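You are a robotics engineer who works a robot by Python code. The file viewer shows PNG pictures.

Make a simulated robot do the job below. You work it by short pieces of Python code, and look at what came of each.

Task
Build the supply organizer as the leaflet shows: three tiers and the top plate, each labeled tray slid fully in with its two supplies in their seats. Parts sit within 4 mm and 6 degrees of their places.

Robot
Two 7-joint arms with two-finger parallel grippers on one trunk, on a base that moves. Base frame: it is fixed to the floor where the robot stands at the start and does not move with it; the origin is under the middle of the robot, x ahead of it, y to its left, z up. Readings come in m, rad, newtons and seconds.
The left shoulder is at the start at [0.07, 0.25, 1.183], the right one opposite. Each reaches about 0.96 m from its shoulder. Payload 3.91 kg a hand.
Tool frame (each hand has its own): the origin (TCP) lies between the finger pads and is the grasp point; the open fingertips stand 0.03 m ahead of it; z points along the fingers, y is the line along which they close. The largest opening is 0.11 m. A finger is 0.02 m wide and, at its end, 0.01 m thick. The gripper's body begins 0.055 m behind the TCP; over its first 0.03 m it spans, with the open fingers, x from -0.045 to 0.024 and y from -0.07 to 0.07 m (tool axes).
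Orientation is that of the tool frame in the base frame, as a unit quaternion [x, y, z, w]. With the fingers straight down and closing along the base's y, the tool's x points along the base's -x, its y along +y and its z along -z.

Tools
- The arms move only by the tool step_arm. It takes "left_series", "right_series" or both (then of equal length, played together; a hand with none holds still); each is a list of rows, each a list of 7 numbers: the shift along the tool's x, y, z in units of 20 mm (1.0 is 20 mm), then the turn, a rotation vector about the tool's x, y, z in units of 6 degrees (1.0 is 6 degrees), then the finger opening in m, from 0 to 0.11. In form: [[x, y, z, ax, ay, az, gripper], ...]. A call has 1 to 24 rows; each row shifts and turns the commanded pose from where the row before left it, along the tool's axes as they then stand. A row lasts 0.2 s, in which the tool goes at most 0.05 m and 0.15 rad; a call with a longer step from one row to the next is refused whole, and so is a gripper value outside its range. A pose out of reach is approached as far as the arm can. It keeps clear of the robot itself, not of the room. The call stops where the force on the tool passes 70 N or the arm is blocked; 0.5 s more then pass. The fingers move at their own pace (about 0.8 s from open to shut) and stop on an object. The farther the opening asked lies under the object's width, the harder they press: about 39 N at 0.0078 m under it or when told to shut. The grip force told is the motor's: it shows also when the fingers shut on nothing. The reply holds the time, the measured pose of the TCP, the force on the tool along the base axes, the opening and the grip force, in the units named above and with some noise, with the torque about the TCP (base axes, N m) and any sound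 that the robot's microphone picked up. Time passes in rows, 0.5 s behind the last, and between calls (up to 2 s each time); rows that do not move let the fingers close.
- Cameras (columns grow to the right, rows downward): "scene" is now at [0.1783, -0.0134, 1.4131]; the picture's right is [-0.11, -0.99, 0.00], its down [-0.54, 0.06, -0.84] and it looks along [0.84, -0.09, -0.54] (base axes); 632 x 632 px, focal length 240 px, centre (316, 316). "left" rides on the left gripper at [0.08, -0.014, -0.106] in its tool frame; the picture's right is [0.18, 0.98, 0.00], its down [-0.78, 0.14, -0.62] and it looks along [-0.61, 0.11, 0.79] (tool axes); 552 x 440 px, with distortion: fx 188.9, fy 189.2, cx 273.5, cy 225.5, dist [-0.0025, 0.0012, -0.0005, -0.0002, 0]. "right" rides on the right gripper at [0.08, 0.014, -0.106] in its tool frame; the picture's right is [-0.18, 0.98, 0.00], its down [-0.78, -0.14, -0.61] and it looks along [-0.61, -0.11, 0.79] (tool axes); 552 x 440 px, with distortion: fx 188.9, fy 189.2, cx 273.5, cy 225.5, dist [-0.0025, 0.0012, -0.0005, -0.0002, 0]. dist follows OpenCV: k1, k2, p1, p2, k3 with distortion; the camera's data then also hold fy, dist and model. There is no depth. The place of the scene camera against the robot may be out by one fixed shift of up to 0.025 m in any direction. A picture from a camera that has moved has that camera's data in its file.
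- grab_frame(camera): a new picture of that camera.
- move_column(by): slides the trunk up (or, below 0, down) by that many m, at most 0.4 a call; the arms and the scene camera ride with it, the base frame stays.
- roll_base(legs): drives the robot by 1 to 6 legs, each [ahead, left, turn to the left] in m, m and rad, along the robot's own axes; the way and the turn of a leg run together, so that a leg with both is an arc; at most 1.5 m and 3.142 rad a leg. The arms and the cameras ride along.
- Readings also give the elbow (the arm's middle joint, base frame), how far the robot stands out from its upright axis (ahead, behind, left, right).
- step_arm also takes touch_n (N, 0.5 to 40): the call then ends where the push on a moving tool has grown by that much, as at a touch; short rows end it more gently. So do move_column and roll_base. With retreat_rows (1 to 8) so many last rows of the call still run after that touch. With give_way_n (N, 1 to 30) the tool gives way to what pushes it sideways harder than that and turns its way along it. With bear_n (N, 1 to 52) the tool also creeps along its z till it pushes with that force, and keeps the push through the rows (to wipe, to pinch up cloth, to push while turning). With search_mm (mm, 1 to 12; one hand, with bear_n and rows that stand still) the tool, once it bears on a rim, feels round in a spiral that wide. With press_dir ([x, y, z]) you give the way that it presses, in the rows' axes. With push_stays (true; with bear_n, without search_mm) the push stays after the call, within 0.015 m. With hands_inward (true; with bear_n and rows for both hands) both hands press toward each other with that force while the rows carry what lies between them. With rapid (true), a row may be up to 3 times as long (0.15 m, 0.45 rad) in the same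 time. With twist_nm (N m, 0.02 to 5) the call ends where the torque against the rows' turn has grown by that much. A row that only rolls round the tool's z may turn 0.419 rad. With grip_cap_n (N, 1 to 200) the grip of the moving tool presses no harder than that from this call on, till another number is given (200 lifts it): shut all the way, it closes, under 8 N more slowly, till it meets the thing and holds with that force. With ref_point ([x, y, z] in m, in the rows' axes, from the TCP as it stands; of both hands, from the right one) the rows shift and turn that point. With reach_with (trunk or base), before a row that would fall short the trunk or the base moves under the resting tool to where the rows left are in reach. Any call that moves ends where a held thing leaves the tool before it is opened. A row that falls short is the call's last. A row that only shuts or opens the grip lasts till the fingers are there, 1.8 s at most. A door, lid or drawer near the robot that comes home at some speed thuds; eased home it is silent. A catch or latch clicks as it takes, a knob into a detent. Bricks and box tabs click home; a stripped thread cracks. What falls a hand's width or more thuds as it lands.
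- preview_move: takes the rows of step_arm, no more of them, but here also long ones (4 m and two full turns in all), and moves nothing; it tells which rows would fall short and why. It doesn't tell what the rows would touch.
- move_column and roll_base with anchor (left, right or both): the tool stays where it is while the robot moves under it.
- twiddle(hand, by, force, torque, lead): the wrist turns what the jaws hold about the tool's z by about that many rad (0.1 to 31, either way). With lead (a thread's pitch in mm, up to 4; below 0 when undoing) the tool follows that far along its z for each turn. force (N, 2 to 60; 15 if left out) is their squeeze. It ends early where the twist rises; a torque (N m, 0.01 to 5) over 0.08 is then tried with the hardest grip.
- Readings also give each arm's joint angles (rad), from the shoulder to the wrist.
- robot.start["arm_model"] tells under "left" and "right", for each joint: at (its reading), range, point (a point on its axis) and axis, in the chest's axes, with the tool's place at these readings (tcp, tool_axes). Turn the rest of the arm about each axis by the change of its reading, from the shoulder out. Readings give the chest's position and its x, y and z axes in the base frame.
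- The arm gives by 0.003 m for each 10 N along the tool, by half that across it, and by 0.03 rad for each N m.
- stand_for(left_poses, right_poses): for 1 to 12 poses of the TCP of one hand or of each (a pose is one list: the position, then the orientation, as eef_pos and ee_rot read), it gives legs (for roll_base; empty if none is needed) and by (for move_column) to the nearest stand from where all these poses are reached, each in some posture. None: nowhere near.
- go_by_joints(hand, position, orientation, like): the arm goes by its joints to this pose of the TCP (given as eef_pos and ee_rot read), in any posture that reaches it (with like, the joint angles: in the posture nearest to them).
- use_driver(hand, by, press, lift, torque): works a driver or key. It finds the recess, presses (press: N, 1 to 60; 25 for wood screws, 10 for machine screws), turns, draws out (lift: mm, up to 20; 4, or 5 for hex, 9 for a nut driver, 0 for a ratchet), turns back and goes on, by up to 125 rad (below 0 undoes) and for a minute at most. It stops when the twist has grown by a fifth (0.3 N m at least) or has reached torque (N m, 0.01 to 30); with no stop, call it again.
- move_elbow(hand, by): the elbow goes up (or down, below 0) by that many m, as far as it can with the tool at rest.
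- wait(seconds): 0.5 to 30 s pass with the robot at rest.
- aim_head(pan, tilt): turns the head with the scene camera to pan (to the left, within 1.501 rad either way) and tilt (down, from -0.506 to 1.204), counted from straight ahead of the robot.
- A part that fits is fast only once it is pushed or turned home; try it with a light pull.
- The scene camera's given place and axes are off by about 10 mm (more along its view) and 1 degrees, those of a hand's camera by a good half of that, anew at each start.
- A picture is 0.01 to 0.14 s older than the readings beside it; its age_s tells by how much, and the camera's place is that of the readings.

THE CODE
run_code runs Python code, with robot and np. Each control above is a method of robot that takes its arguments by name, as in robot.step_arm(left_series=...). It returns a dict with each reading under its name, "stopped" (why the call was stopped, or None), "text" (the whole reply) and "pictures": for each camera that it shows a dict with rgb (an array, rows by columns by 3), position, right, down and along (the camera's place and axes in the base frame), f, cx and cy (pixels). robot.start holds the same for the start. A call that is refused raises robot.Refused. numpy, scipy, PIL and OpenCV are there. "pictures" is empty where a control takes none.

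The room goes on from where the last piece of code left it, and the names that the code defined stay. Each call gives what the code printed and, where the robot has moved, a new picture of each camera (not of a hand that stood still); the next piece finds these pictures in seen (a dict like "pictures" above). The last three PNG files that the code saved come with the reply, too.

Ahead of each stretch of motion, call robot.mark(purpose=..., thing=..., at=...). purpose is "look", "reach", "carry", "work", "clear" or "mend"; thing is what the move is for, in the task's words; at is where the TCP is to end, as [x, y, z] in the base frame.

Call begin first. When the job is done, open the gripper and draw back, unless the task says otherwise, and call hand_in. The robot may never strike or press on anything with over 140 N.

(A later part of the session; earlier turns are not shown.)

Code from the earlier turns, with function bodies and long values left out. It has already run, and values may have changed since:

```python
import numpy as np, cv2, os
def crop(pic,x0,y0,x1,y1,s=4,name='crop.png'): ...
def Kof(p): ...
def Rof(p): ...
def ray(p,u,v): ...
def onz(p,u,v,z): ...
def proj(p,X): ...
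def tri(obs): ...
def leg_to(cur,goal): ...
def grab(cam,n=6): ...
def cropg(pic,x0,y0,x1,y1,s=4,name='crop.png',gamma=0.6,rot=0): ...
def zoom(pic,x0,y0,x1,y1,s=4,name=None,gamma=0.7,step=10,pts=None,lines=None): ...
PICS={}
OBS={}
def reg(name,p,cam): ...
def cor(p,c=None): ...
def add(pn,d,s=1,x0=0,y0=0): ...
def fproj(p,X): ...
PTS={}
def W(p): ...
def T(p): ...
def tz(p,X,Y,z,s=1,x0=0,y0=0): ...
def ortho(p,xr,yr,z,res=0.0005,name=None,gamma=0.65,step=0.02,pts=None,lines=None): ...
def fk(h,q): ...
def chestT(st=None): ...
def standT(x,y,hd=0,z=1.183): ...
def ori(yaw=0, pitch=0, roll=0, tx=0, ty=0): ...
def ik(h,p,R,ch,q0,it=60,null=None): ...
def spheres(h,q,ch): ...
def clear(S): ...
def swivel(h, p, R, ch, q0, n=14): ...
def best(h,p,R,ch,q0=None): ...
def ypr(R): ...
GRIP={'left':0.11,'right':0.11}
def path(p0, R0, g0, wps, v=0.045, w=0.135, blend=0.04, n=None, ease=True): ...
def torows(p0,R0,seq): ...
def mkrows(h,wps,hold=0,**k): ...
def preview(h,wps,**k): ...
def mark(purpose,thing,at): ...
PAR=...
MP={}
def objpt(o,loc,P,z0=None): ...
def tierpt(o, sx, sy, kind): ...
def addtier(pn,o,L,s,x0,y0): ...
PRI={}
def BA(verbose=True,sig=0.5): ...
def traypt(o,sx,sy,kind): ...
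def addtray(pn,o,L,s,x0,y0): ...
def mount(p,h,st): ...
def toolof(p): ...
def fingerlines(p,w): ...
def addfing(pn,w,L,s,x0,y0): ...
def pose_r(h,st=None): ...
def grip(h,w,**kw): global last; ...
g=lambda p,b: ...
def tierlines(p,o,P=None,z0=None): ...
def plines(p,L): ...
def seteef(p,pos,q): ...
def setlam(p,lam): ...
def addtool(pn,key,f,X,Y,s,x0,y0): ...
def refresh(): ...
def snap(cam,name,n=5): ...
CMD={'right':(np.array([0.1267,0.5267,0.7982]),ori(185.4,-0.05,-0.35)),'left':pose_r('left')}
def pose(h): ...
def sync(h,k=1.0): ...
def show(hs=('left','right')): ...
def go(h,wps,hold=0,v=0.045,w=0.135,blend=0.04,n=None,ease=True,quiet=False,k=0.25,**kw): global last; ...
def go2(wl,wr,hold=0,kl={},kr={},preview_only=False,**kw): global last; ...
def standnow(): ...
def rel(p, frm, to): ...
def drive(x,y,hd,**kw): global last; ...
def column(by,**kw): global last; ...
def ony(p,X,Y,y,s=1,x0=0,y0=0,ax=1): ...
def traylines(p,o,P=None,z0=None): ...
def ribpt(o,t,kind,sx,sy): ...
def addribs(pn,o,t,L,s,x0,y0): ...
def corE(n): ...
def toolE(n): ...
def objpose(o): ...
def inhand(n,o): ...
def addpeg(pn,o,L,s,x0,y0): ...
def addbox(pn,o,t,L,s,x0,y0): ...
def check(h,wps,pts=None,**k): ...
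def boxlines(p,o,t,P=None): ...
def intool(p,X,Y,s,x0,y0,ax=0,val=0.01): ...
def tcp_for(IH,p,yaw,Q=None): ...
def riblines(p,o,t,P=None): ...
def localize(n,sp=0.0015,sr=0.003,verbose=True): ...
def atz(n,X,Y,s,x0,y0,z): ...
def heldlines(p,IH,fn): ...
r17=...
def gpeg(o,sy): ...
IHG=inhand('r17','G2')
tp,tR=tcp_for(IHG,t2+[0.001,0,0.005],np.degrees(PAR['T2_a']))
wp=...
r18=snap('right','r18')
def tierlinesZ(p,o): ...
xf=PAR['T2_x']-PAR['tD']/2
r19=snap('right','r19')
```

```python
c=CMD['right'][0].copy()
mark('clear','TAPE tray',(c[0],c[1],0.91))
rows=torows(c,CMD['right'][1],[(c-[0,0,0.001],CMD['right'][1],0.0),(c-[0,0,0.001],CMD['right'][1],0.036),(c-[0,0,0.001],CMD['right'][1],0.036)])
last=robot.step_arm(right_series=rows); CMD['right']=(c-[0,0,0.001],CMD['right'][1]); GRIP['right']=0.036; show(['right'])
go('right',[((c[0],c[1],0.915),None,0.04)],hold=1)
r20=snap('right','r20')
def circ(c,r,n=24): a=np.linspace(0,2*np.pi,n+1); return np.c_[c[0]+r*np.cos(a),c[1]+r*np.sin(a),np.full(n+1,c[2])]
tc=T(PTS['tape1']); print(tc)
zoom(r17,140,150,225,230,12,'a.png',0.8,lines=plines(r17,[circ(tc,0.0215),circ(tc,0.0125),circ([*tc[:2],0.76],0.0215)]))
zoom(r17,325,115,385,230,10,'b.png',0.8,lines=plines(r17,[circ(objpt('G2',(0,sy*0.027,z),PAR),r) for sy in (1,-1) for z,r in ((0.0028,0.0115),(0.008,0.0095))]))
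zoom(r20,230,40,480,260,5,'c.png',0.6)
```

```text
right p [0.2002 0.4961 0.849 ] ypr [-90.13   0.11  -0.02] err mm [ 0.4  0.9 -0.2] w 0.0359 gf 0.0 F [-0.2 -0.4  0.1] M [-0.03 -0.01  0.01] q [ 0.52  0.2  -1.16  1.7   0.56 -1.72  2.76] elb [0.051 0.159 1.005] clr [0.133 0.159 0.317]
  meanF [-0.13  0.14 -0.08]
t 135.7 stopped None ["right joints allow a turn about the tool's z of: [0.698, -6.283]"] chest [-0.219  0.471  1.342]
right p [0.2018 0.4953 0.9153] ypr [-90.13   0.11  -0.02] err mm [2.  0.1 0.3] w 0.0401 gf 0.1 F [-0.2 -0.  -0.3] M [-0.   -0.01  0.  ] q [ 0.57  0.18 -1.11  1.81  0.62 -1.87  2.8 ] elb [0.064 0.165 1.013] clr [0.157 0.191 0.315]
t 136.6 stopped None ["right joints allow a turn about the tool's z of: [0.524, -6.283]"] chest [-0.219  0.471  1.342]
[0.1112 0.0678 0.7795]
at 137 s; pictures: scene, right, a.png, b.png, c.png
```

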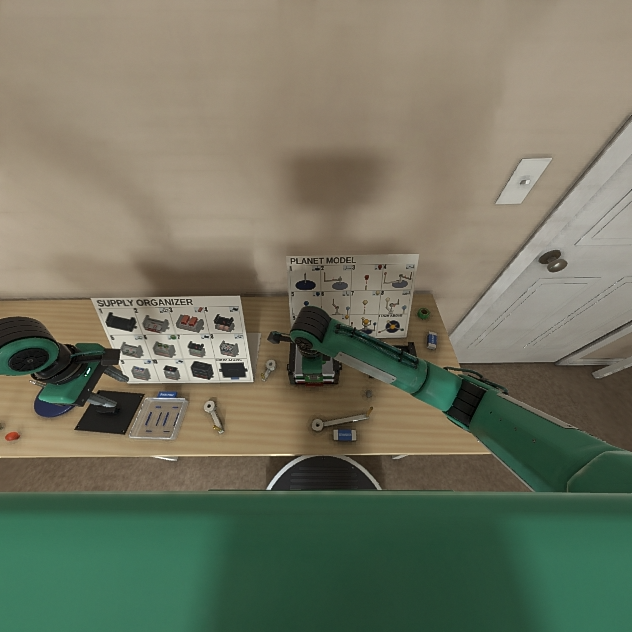

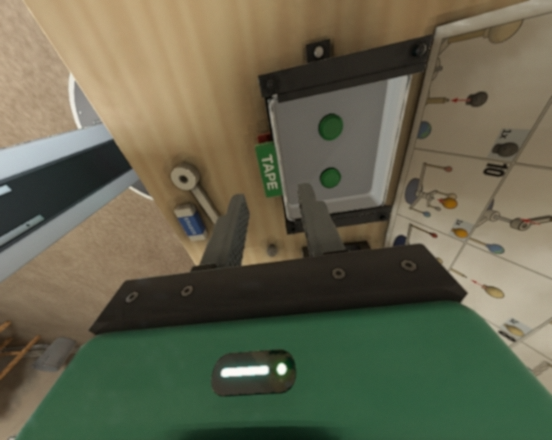

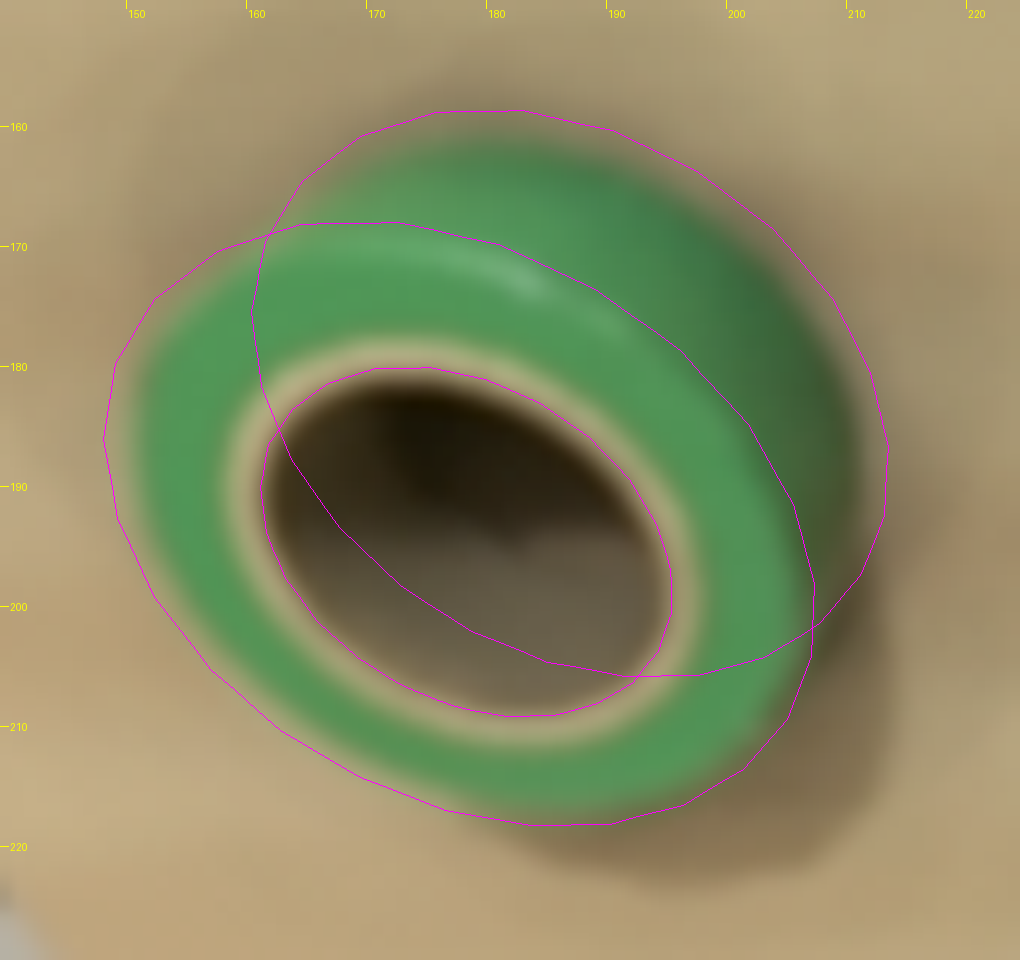

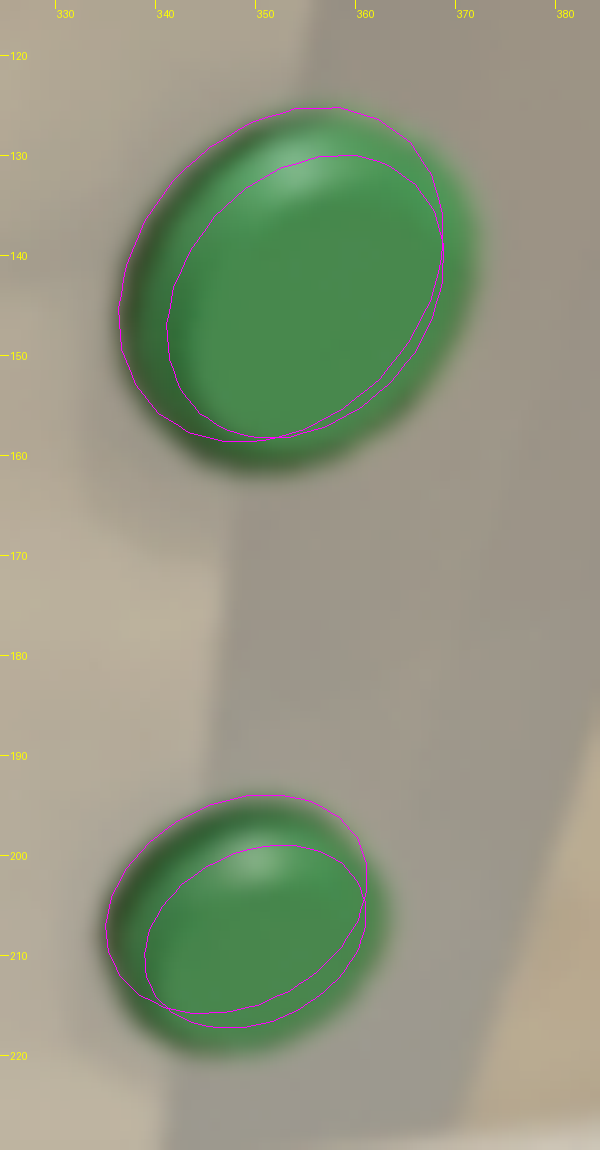

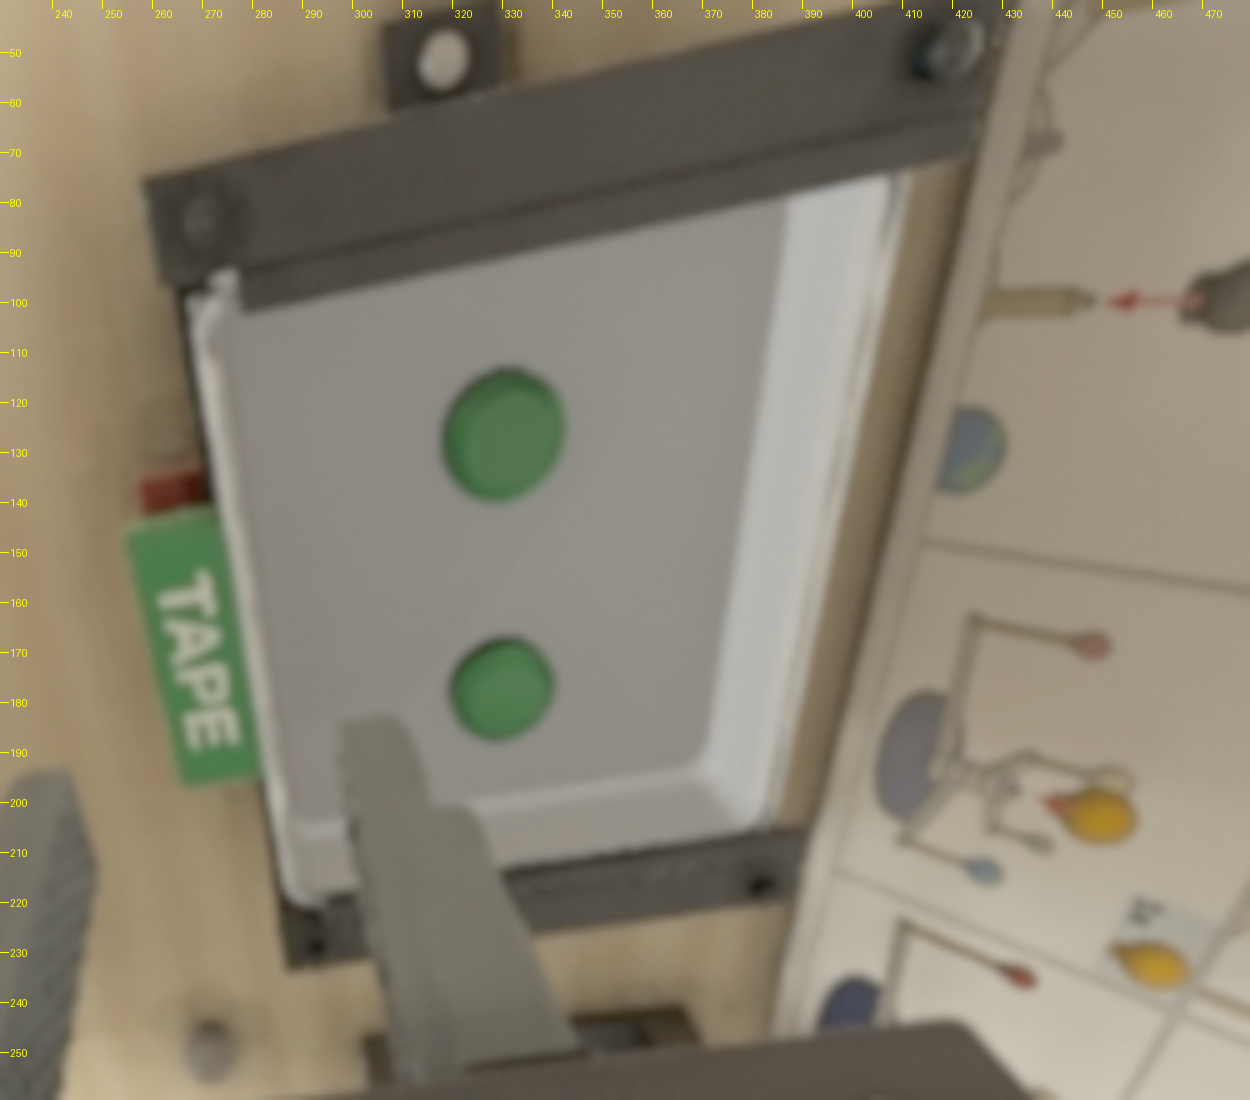

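```python
PAR.update(G3_x=0.264,G3_y=0.497,G3_a=0.,G3_z=0.803); PRI['g3z']=(lambda P:P['G3_z']-P['T2_z']-P['tf'],0.0003)
MP['G3N']=gpeg('G3',1); MP['G3F']=gpeg('G3',-1)
add('r20',dict(G3N=(503,434),G3F=(502,689),lugL=(444,60)),5,230,40); addtier('r20','T2',[(-1,1,'to',139,178),(-1,1,'lip',243,315),(-1,-1,'to',286,972)],5,230,40); addpeg('r20','T2',[(-1,1,199,220),(1,1,965,42)],5,230,40)
addtier('r19','T2',[(-1,1,'to',103,257),(-1,1,'lip',266,473)],5,230,20); addpeg('r19','T2',[(-1,1,204,327)],5,230,20); add('r19',dict(lugL=(538,99)),5,230,20)
add('r17',dict(tape1=(468,545)),12,140,150)
del OBS['T2_1_-1_to']
BA(False)
tc=T(PTS['tape1']); print(tc,[objpt('G3',(0,sy*0.027,0),PAR) for sy in (1,-1)])
wp=[((0.16,0.36,0.94),ori(-85),0.06),((tc[0],tc[1]+0.03,0.90),ori(-80),0.06),((tc[0],tc[1],0.845),None,0.06),((tc[0],tc[1],0.797),None,0.056)]
check('right',wp)
mark('reach','first tape roll',(tc[0],tc[1],0.797))
go('right',wp[:3],hold=1)
r21=snap('right','r21')
zoom(r21,200,110,350,260,7,'a.png',0.8,lines=plines(r21,[circ(tc,0.020),circ(tc,0.0123)]))
```

```text
scene [-0.0099 -0.0024  0.0007  0.0009 -0.0164  0.0134] +- [0.0054 0.0031 0.0021 0.0031 0.0027 0.0024]
left [-0.003  -0.0012  0.0068 -0.0038 -0.0019  0.001 ] +- [0.0003 0.0008 0.001  0.0014 0.001  0.0011]
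right [-0.      0.0018  0.007   0.0053  0.005   0.0023] +- [0.0003 0.0007 0.001  0.0016 0.0011 0.001 ]
zt=0.7600(1.2) tW=0.1546(0.3) tD=0.1187(0.3) tH=0.0404(0.3) tw=0.0130(0.1) tf=0.0026(0.4) lip=0.0064(0.2) lipx=0.0118(0.1) B_x=0.2632(0.2) B_y=0.4973(0.2) B_a=0.0004(1.2) A_x=0.0945(0.3) A_y=0.6325(0.3) A_a=3.2134(2.3) c1x=0.0046(0.7) c1y=0.0058(1.3) yW=0.1250(0.4) yD=0.1108(0.6) yH=0.0287(0.6) tabx=0.0207(0.4) tabw=0.0557(0.7) tabz=0.0274(0.8) G_x=0.1243(0.4) G_y=0.2029(0.4) G_a=1.5946(3.4) E_x=0.0998(0.6) E_y=0.9578(0.7) E_a=3.1143(6.1) fdy=0.0010(0.2) fz=0.0297(1.1) fx=0.0097(0.2) A2_x=0.1232(0.3) A2_y=0.5934(0.3) A2_a=3.2376(2.4) C_x=0.5094(0.5) C_y=0.9066(0.5) C_a=0.0642(3.4) c_ro=0.0464(0.2) c_ri=0.0074(0.2) c_rl=0.0279(0.1) c_re=0.0483(0.2) c_ry=0.0270(0.2) ribz=0.0050(0.5) C2_x=0.5101(0.6) C2_y=0.9070(0.8) C2_a=0.0632(3.6) C3_x=0.2640(0.3) C3_y=0.4969(0.2) C3_a=-0.0034(3.0) C3_z=0.7628(1.2) pegx=0.0508(0.2) pegy=0.0708(0.2) pegh=0.0057(0.2) kL=0.0921(0.4) kW=0.0337(0.2) kH=0.0172(0.5) K1_x=0.4769(0.5) K1_y=0.6719(0.4) K1_a=0.2024(3.8) K2_x=0.4872(0.7) K2_y=1.0637(0.8) K2_a=0.3896(6.3) K1b_x=0.4770(0.6) K1b_y=0.6704(0.5) K1b_a=0.2197(4.0) K2b_x=0.4879(0.6) K2b_y=1.0627(0.6) K2b_a=0.3863(4.1) K1c_x=0.2644(0.6) K1c_y=0.4697(0.4) K1c_a=0.0039(5.8) K1c_z=0.7637(1.7) A3_x=0.1238(0.3) A3_y=0.5948(0.4) A3_a=3.2347(2.5) G2_x=0.1249(0.5) G2_y=0.2020(0.5) G2_a=1.5993(3.3) gy=0.0271(0.2) gz=0.0057(0.6) T2_x=0.2636(0.3) T2_y=0.4973(0.3) T2_a=0.0014(2.3) T2_z=0.8009(1.3) D_x=0.2778(0.8) D_y=0.2322(0.7) D_a=-0.0672(8.9) G3_x=0.2639(0.6) G3_y=0.4964(0.6) G3_a=-0.0036(13.8) G3_z=0.8035(1.4)
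[0.1112 0.0676 0.7792] [array([0.264 , 0.5234, 0.8035]), array([0.2638, 0.4694, 0.8035])]
13 rows; min clr [0.175 0.186 0.32 ] at [0 0 0] ik True q [ 0.11  1.17 -0.91  1.94  0.83 -1.07  2.16]
right p [0.1096 0.0684 0.8456] ypr [-80.23   0.08  -0.14] err mm [-1.6  0.8  0.6] w 0.06 gf 0.1 F [ 0.1 -0.7 -0.2] M [-0.01 -0.01 -0.02] q [ 0.13  1.27 -0.89  2.06  0.88 -1.12  2.21] elb [-0.127 -0.159  1.212] clr [0.553 0.249 0.406]
t 140.0 stopped None ["right joints allow a turn about the tool's z of: [2.094, -5.236]"] chest [-0.221  0.47   1.343]
at 140 s; pictures: scene, right, a.png
```

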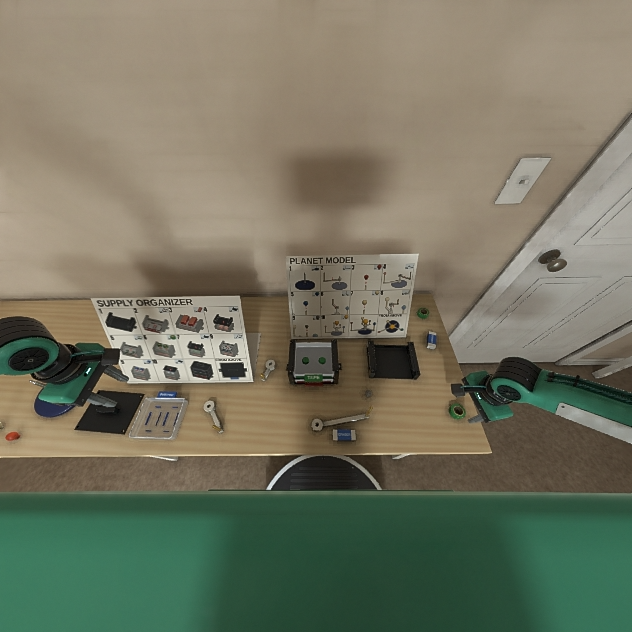

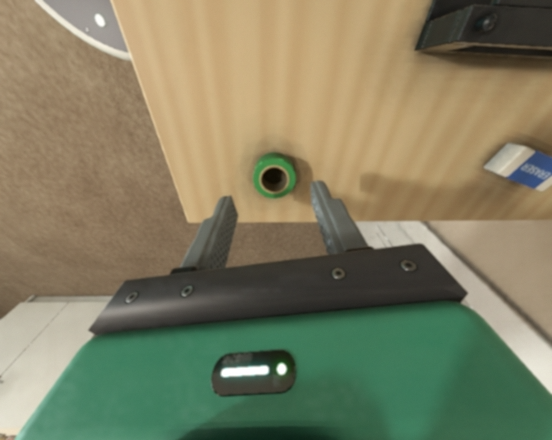

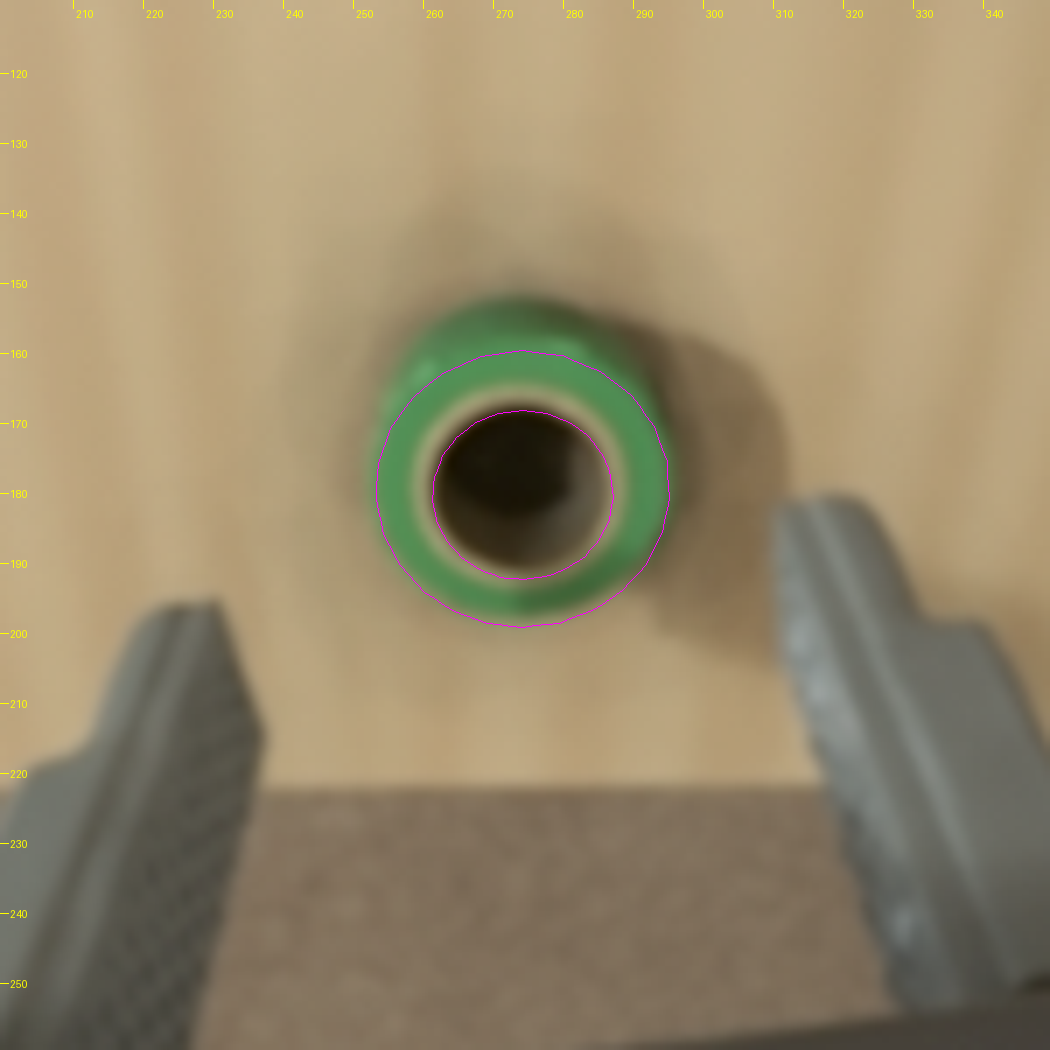

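```python
go('right',[((0.1112,0.0686,0.797),None,0.052)],v=0.03,hold=1)
grip('right',0.0,grip_cap_n=18)
r22=snap('right','r22')
def fitring(p,guess,r=0.0123,rng=0.003):
    # centre of the bore's top rim: dark inside, pale core just outside
    g=cv2.GaussianBlur(p['rgb'][...,0].astype(np.float32),(0,0),0.5); c=cor(p)
    def samp(X):
        uv=fproj(c,W(X)).astype(np.float32); return cv2.remap(g,uv[:,:1],uv[:,1:],cv2.INTER_LINEAR).mean()
    best=None; x=np.array(guess,float)
    for step,n in ((0.0005,int(rng/0.0005)),(0.0001,5)):
        S=[(samp(circ(x+[dx,dy,0],r+0.0009,48))-samp(circ(x+[dx,dy,0],r-0.0012,48)),dx,dy) for dx in np.arange(-n,n+1)*step for dy in np.arange(-n,n+1)*step]
        s_,dx,dy=max(S); x=x+[dx,dy,0]
    return x,s_
x,s_=fitring(r22,tc); t,R=toolof(r22); print(x,s_,'in tool',R.T@(x-t))
zoom(r22,210,140,340,270,8,'a.png',0.8,lines=plines(r22,[circ(x,0.020),circ(x,0.0123)]))
```

```text
right p [0.1095 0.0683 0.7995] ypr [-80.23   0.08  -0.14] err mm [-1.7 -0.3  2.5] w 0.0524 gf 0.0 F [ 0.1  0.5 -0.1] M [-0.02  0.01 -0.03] q [ 0.1   1.18 -0.92  1.95  0.82 -1.07  2.18] elb [-0.13  -0.145  1.177] clr [0.543 0.227 0.406]
t 141.5 stopped None ["right joints allow a turn about the tool's z of: [0.873, -5.411]"] chest [-0.221  0.47   1.343]
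right p [0.1085 0.0687 0.7979] ypr [-80.2   -0.06  -0.22] err mm [-2.3  0.2  0.3] w 0.0394 gf 11.2 F [-0.5  0.4 -0.3] M [-0.   -0.01  0.  ] q [ 0.1   1.18 -0.92  1.95  0.82 -1.08  2.18] elb [-0.127 -0.145  1.177] clr [0.543 0.226 0.406]
  meanF [-0.12 -0.   -0.31]
t 142.4 stopped None ["right joints allow a turn about the tool's z of: [0.873, -5.411]"] chest [-0.221  0.47   1.343]
[0.1082 0.0672 0.7792] 49.998726 in tool [-0.0017 -0.0007  0.0185]
at 142 s; pictures: scene, right, a.png
```

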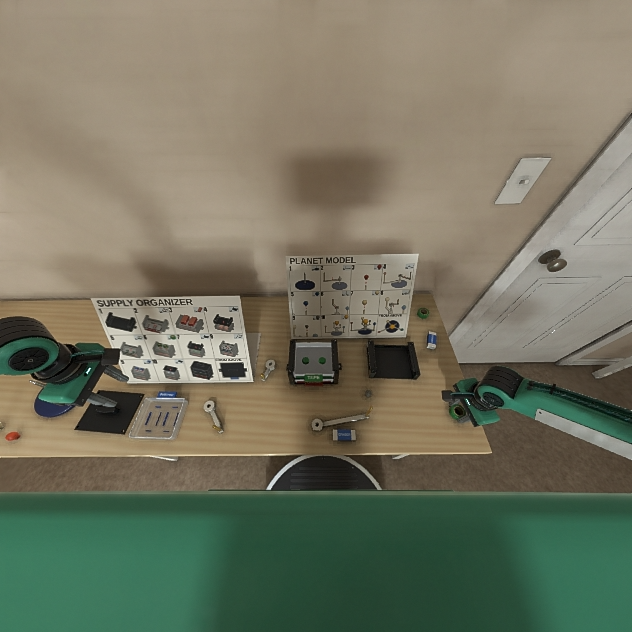

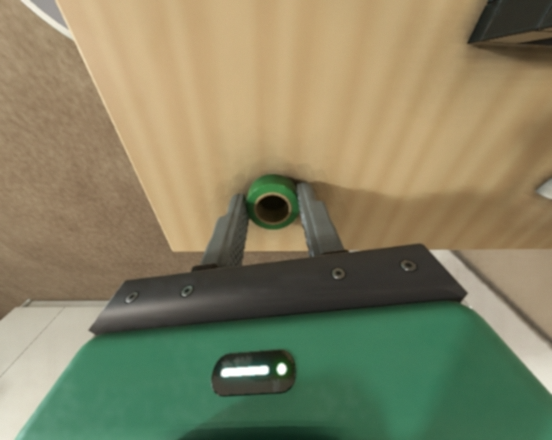

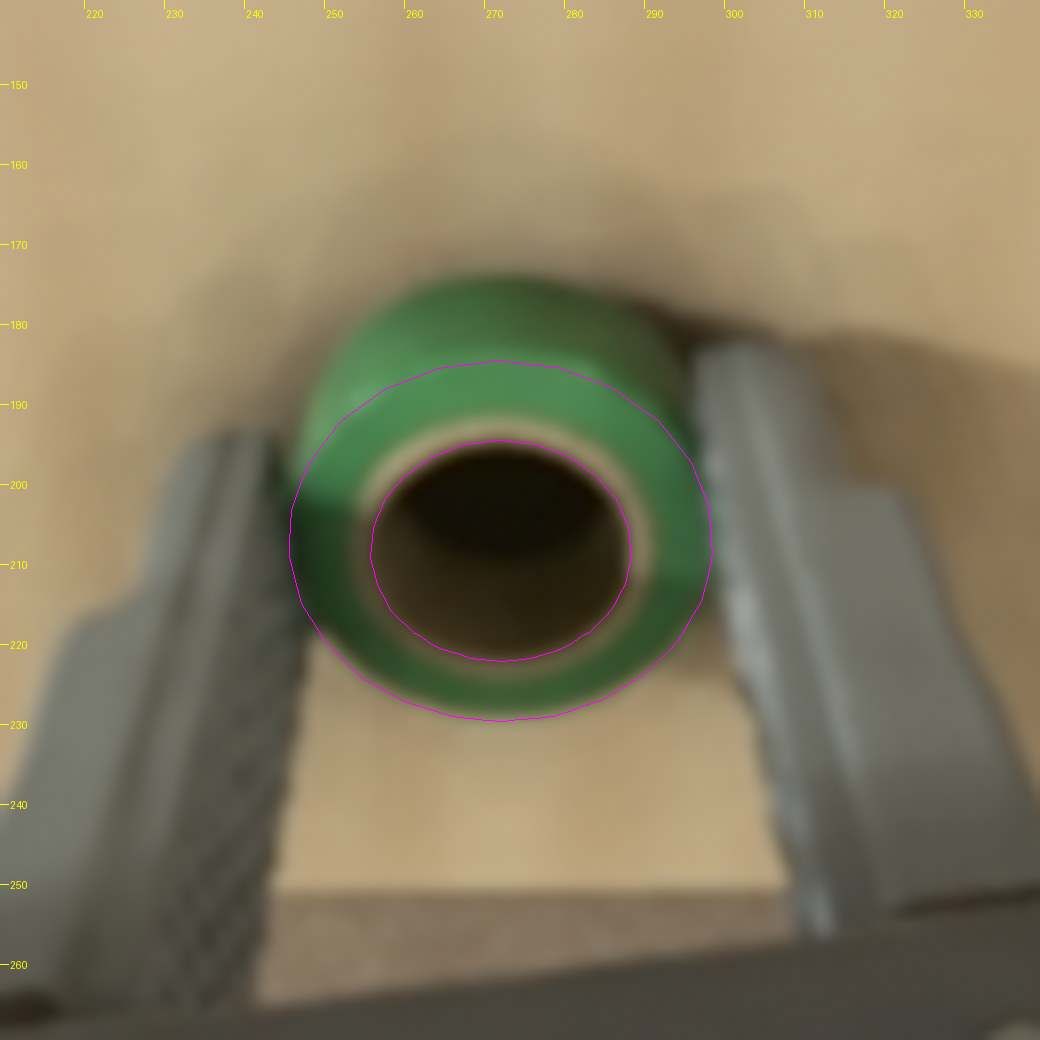

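```python
sync('right',0.5)
IHt=R.T@(x-t)+[0,0,0.0192]
seat=objpt('G3',(0,0.027,0.0025),PAR); tR=ori(-90); tp=seat-tR@IHt; print(tp)
c=CMD['right'][0].copy()
wp=[((c[0],c[1]+0.005,0.87),None,0),((0.19,0.30,0.935),ori(-85),0),((tp[0]-0.01,tp[1]-0.04,0.925),tR,0),((tp[0],tp[1],0.895),None,0),((tp[0],tp[1],0.872),None,0)]
check('right',wp); preview('right',wp)
mark('carry','first tape roll',tp)
go('right',wp,hold=2,blend=0.03)
r23=snap('right','r23')
t3,R3=toolof(r23); held=t3+R3@IHt
zoom(r23,170,80,440,280,6,'a.png',0.6,lines=tierlines(r23,'T2')+plines(r23,[circ(held+[0,0,0.0192],0.0123)]+[circ(objpt('G3',(0,sy*0.027,0.0057),PAR),0.0115) for sy in (1,-1)]))
```

```text
[0.2646 0.5251 0.8437]
15 rows; min clr [0.08  0.111 0.249] at [14 14 14] ik True q [ 0.64  0.09 -1.12  1.5   0.61 -1.71  2.67]
15 every row is in reach
right p [0.2646 0.5257 0.8717] ypr [-90.13  -0.     0.  ] err mm [-0.   0.6 -0.3] w 0.0391 gf 15.2 F [-0.2  0.1 -0.6] M [-0.03 -0.02 -0.01] q [ 0.63  0.09 -1.12  1.51  0.6  -1.72  2.68] elb [0.088 0.2   1.022] clr [0.081 0.114 0.252]
  meanF [ 0.26  0.11 -0.22]
t 146.6 stopped None ["right joints allow a turn about the tool's z of: [0.698, -6.109]"] chest [-0.22   0.473  1.341]
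at 147 s; pictures: scene, right, a.png
```

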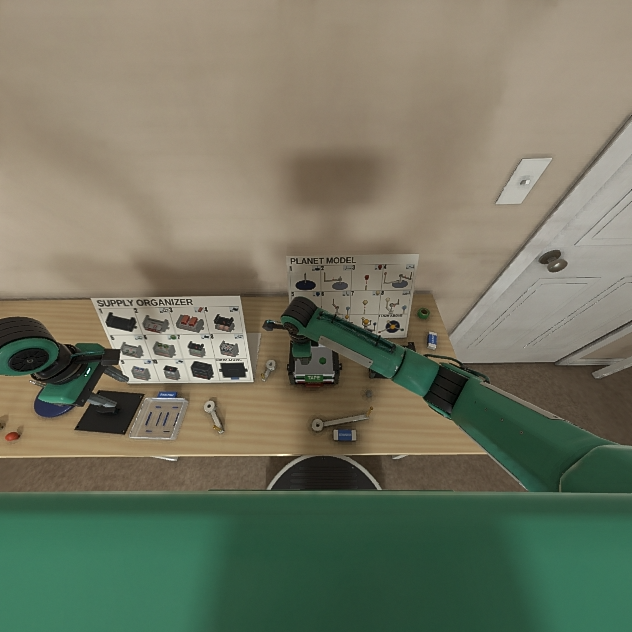

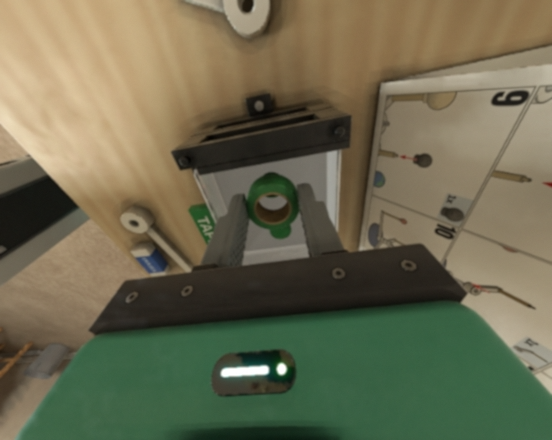

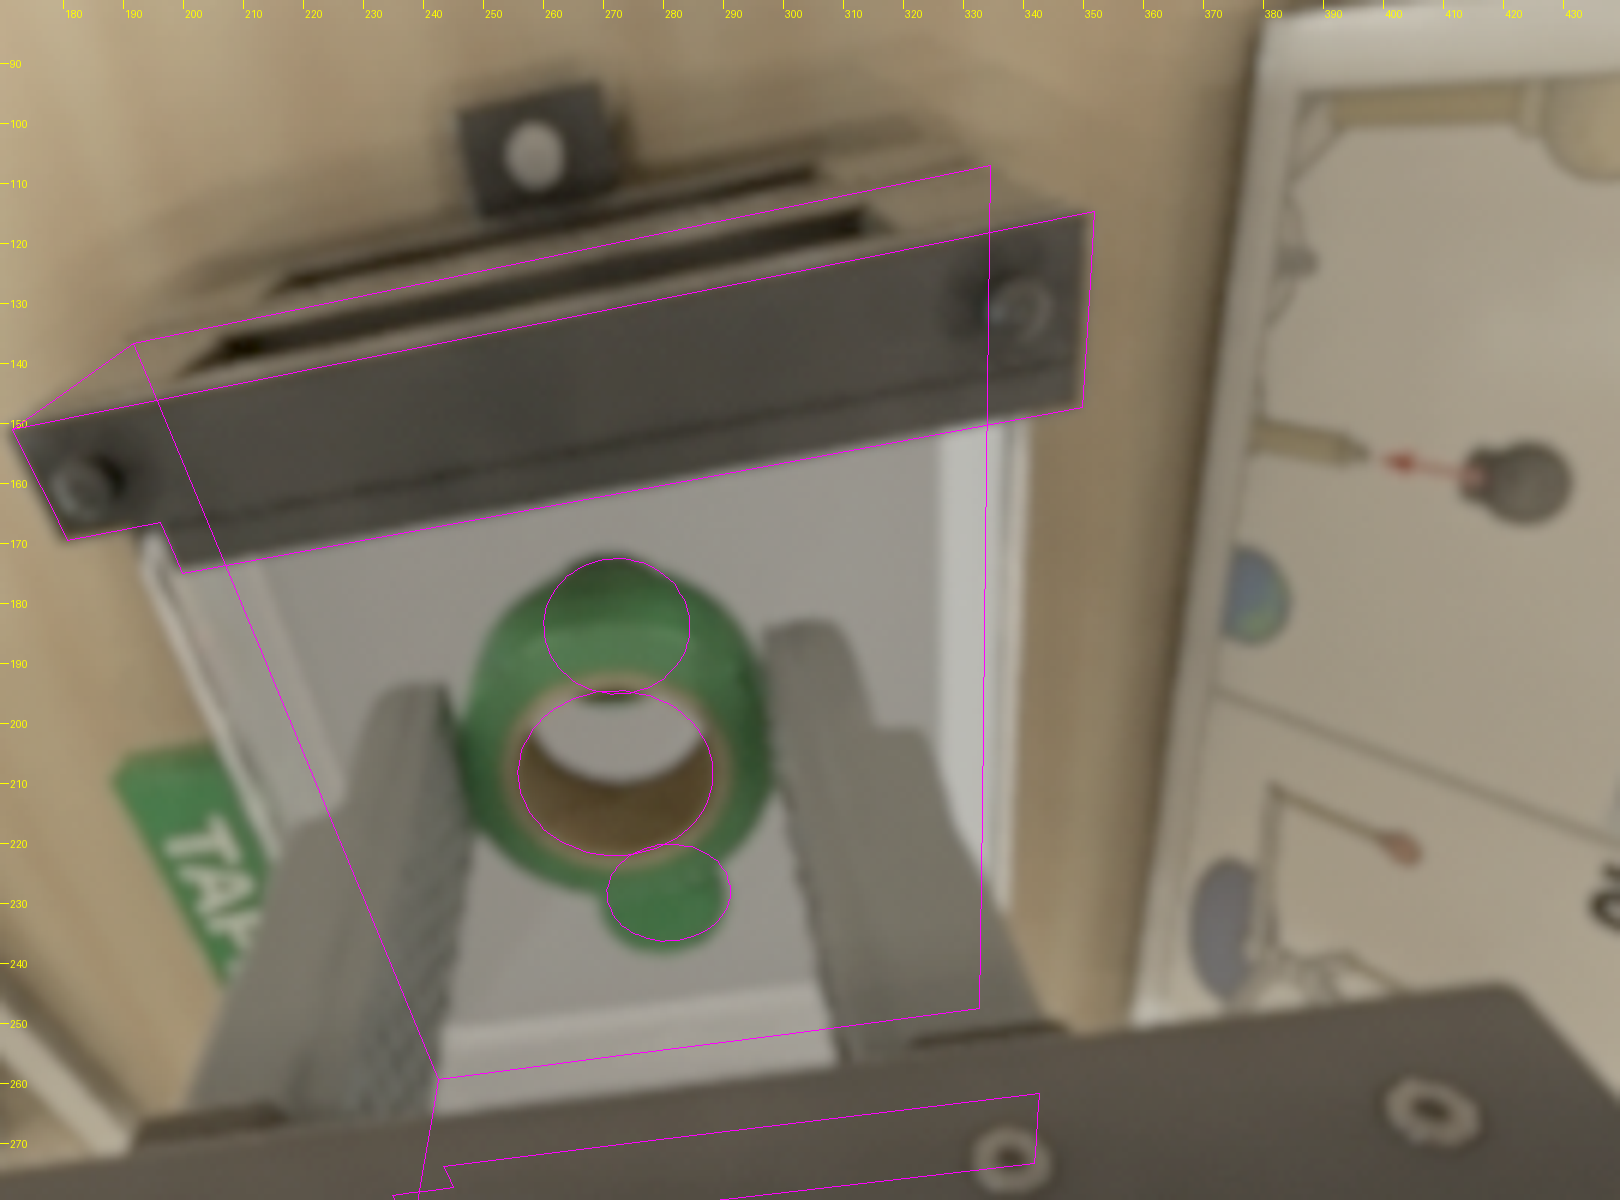

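```python
go('right',[((0.2640,0.5250,0.855),None,0),((0.2640,0.5250,0.8405),None,0)],v=0.003,blend=0.001,ease=False,touch_n=4)
r24=snap('right','r24')
zoom(r24,170,80,440,280,6,'a.png',0.6,lines=tierlines(r24,'T2')+plines(r24,[circ(objpt('G3',(0,sy*0.027,0.0057),PAR),0.012) for sy in (1,-1)]))
```

```text
right p [0.264  0.523  0.8449] ypr [-90.13  -0.     0.  ] err mm [ 0.  -2.   4.4] w 0.0391 gf 14.9 F [-0.2  0.3  0.3] M [ 0.02  0.03 -0.03] q [ 0.62  0.09 -1.14  1.46  0.59 -1.66  2.67] elb [0.084 0.2   1.024] clr [0.074 0.101 0.253]
t 149.4 stopped stopped in row 11 (right hand): the force on the tool changed by as much as was asked; the commanded pose now lies on the row's line, as far along as the tool got ["right joints allow a turn about the tool's z of: [0.698, -6.109]", "stopped in row 11 (right hand): the force on the tool changed by as much as was asked; the commanded pose now lies on the row's line, as far along as the tool got"] chest [-0.22   0.473  1.341]
at 149 s; pictures: scene, right, a.png
```

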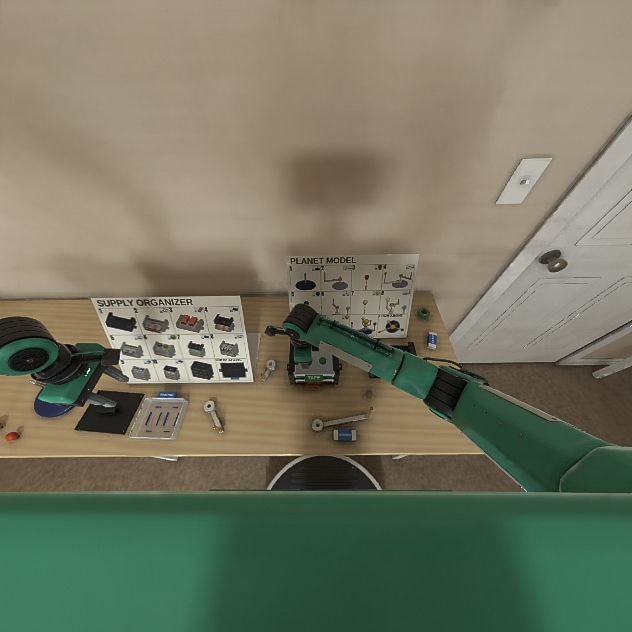

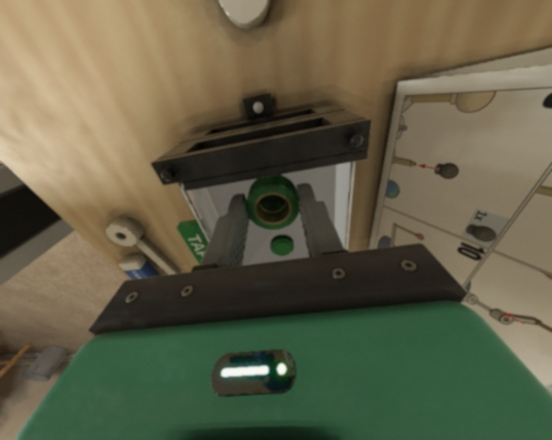

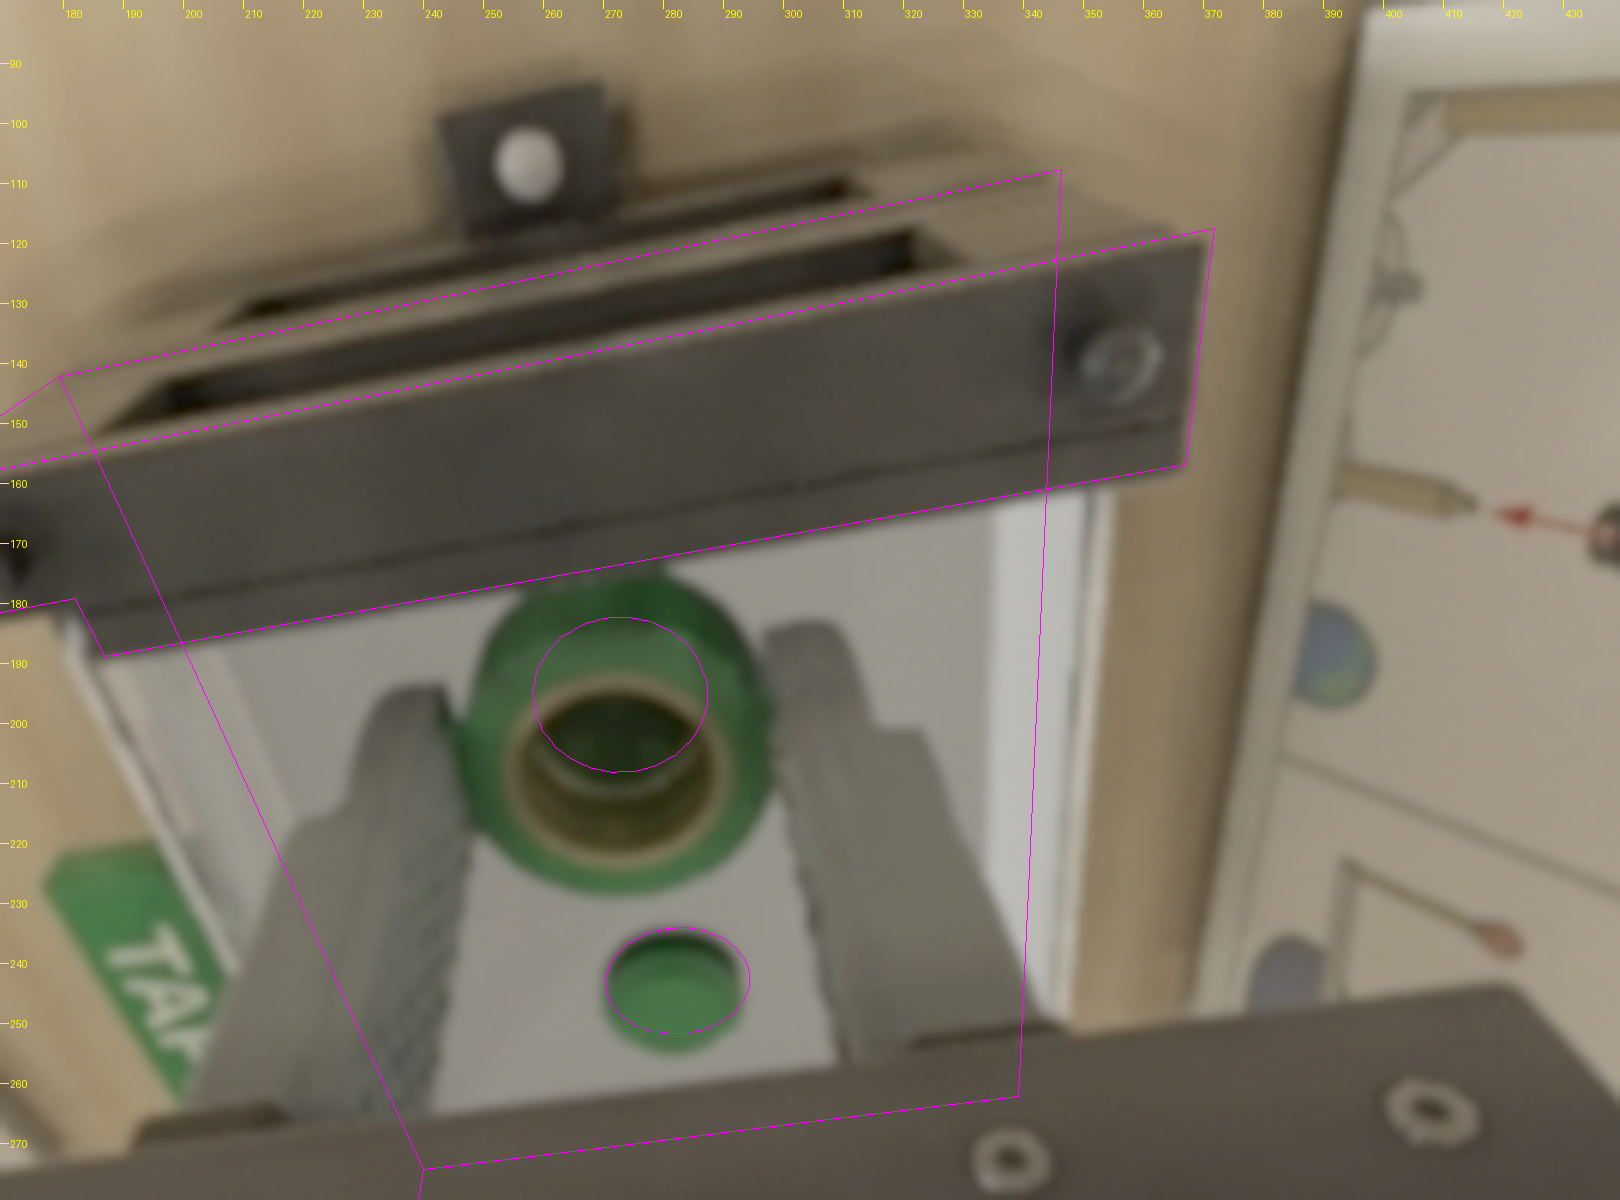

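```python
import inspect
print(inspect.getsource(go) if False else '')
print(pose_r('right'), GRIP, CMD['right'])
print(standnow())
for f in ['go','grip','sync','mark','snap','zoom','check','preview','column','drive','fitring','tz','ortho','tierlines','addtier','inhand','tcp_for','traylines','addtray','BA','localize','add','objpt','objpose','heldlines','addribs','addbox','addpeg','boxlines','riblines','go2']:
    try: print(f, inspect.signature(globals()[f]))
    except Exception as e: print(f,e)
print(PAR)
```

```text
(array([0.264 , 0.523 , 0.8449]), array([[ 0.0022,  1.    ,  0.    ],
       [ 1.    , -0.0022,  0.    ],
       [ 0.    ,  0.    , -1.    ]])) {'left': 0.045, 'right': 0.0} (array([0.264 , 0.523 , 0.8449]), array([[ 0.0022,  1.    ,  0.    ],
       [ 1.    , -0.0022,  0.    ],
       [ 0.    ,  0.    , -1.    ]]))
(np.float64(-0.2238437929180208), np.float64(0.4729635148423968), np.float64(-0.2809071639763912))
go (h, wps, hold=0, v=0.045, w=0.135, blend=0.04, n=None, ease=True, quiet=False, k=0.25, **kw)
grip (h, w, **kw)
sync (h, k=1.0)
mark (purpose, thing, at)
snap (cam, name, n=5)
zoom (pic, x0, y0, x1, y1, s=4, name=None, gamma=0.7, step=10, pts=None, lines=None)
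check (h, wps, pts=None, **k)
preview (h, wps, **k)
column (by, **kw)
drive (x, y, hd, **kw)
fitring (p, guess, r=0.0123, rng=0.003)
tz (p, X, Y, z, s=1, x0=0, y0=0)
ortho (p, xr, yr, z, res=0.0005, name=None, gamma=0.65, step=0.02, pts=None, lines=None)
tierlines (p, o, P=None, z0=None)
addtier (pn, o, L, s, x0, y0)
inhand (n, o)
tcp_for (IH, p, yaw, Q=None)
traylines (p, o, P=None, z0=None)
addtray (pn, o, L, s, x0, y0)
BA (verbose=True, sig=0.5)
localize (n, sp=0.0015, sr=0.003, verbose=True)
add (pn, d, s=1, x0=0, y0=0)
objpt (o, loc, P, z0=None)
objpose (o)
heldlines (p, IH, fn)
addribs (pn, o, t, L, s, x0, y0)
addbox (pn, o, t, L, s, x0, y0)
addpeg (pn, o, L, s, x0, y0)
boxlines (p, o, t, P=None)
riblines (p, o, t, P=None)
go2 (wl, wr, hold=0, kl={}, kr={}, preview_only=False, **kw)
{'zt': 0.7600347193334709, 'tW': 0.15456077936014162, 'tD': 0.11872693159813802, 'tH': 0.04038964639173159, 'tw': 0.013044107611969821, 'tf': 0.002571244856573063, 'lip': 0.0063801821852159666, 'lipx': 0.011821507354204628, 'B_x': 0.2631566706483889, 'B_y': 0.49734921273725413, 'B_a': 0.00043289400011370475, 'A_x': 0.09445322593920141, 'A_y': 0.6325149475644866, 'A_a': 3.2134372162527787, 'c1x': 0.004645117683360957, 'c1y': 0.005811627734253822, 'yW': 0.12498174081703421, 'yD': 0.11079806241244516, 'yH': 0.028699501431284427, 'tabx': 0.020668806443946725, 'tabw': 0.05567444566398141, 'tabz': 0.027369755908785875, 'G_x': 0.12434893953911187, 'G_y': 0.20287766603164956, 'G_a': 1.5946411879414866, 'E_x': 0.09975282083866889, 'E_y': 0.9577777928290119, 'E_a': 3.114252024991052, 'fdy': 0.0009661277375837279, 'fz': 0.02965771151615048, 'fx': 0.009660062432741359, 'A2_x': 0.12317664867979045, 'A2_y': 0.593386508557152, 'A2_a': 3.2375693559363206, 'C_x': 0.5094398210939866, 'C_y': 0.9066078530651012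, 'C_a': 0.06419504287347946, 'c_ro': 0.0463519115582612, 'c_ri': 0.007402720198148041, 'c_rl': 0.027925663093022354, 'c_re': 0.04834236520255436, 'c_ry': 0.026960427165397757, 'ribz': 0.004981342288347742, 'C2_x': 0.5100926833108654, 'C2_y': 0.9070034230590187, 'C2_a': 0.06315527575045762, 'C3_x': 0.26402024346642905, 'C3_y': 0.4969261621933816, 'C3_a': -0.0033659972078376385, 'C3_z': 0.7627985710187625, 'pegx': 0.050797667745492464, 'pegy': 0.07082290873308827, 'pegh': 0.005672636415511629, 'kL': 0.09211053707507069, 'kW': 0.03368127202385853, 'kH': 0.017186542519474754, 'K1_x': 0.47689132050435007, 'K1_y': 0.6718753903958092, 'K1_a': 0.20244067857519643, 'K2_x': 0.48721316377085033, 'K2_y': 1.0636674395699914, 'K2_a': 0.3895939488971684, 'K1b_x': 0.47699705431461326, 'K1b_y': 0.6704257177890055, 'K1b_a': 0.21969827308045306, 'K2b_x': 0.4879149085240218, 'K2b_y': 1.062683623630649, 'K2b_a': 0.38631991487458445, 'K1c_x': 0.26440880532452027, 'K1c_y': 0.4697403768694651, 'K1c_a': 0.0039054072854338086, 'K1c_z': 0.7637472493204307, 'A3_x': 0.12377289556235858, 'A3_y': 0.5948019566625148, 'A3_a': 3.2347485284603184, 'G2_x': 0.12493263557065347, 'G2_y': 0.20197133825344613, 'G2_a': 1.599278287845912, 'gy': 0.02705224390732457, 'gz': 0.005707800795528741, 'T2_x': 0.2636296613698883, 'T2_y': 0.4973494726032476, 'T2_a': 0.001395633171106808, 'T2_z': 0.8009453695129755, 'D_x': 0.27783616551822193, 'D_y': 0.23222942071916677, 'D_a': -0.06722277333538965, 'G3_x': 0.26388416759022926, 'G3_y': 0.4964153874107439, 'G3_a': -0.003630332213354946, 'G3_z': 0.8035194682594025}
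at 149 s; pictures: none, as the robot has not moved
```

```python
mark('clear','tape roll 1',[0.264,0.523,0.915])
r=grip('right',0.048)
p,R=CMD['right']
r=go('right',[(np.array([0.264,0.523,0.915]),None,None)],hold=1,v=0.03)
snap('right','r25'); snap('scene','s6')
from PIL import Image
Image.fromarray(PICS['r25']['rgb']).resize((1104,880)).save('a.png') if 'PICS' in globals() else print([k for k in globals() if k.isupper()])
```

```text
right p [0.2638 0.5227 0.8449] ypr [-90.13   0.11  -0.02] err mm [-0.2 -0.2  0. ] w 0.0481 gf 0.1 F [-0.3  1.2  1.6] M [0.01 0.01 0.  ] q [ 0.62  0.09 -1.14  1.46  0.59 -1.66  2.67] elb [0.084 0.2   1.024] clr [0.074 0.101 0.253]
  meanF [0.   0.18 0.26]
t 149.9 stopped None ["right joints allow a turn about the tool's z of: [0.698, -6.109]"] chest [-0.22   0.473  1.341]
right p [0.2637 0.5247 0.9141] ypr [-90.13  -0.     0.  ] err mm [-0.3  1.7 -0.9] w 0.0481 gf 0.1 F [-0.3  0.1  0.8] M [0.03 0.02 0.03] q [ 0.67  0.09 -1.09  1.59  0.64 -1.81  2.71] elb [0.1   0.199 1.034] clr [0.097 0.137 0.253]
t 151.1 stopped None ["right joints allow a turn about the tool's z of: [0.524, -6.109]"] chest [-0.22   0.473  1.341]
at 151 s; pictures: scene, right, a.png
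```

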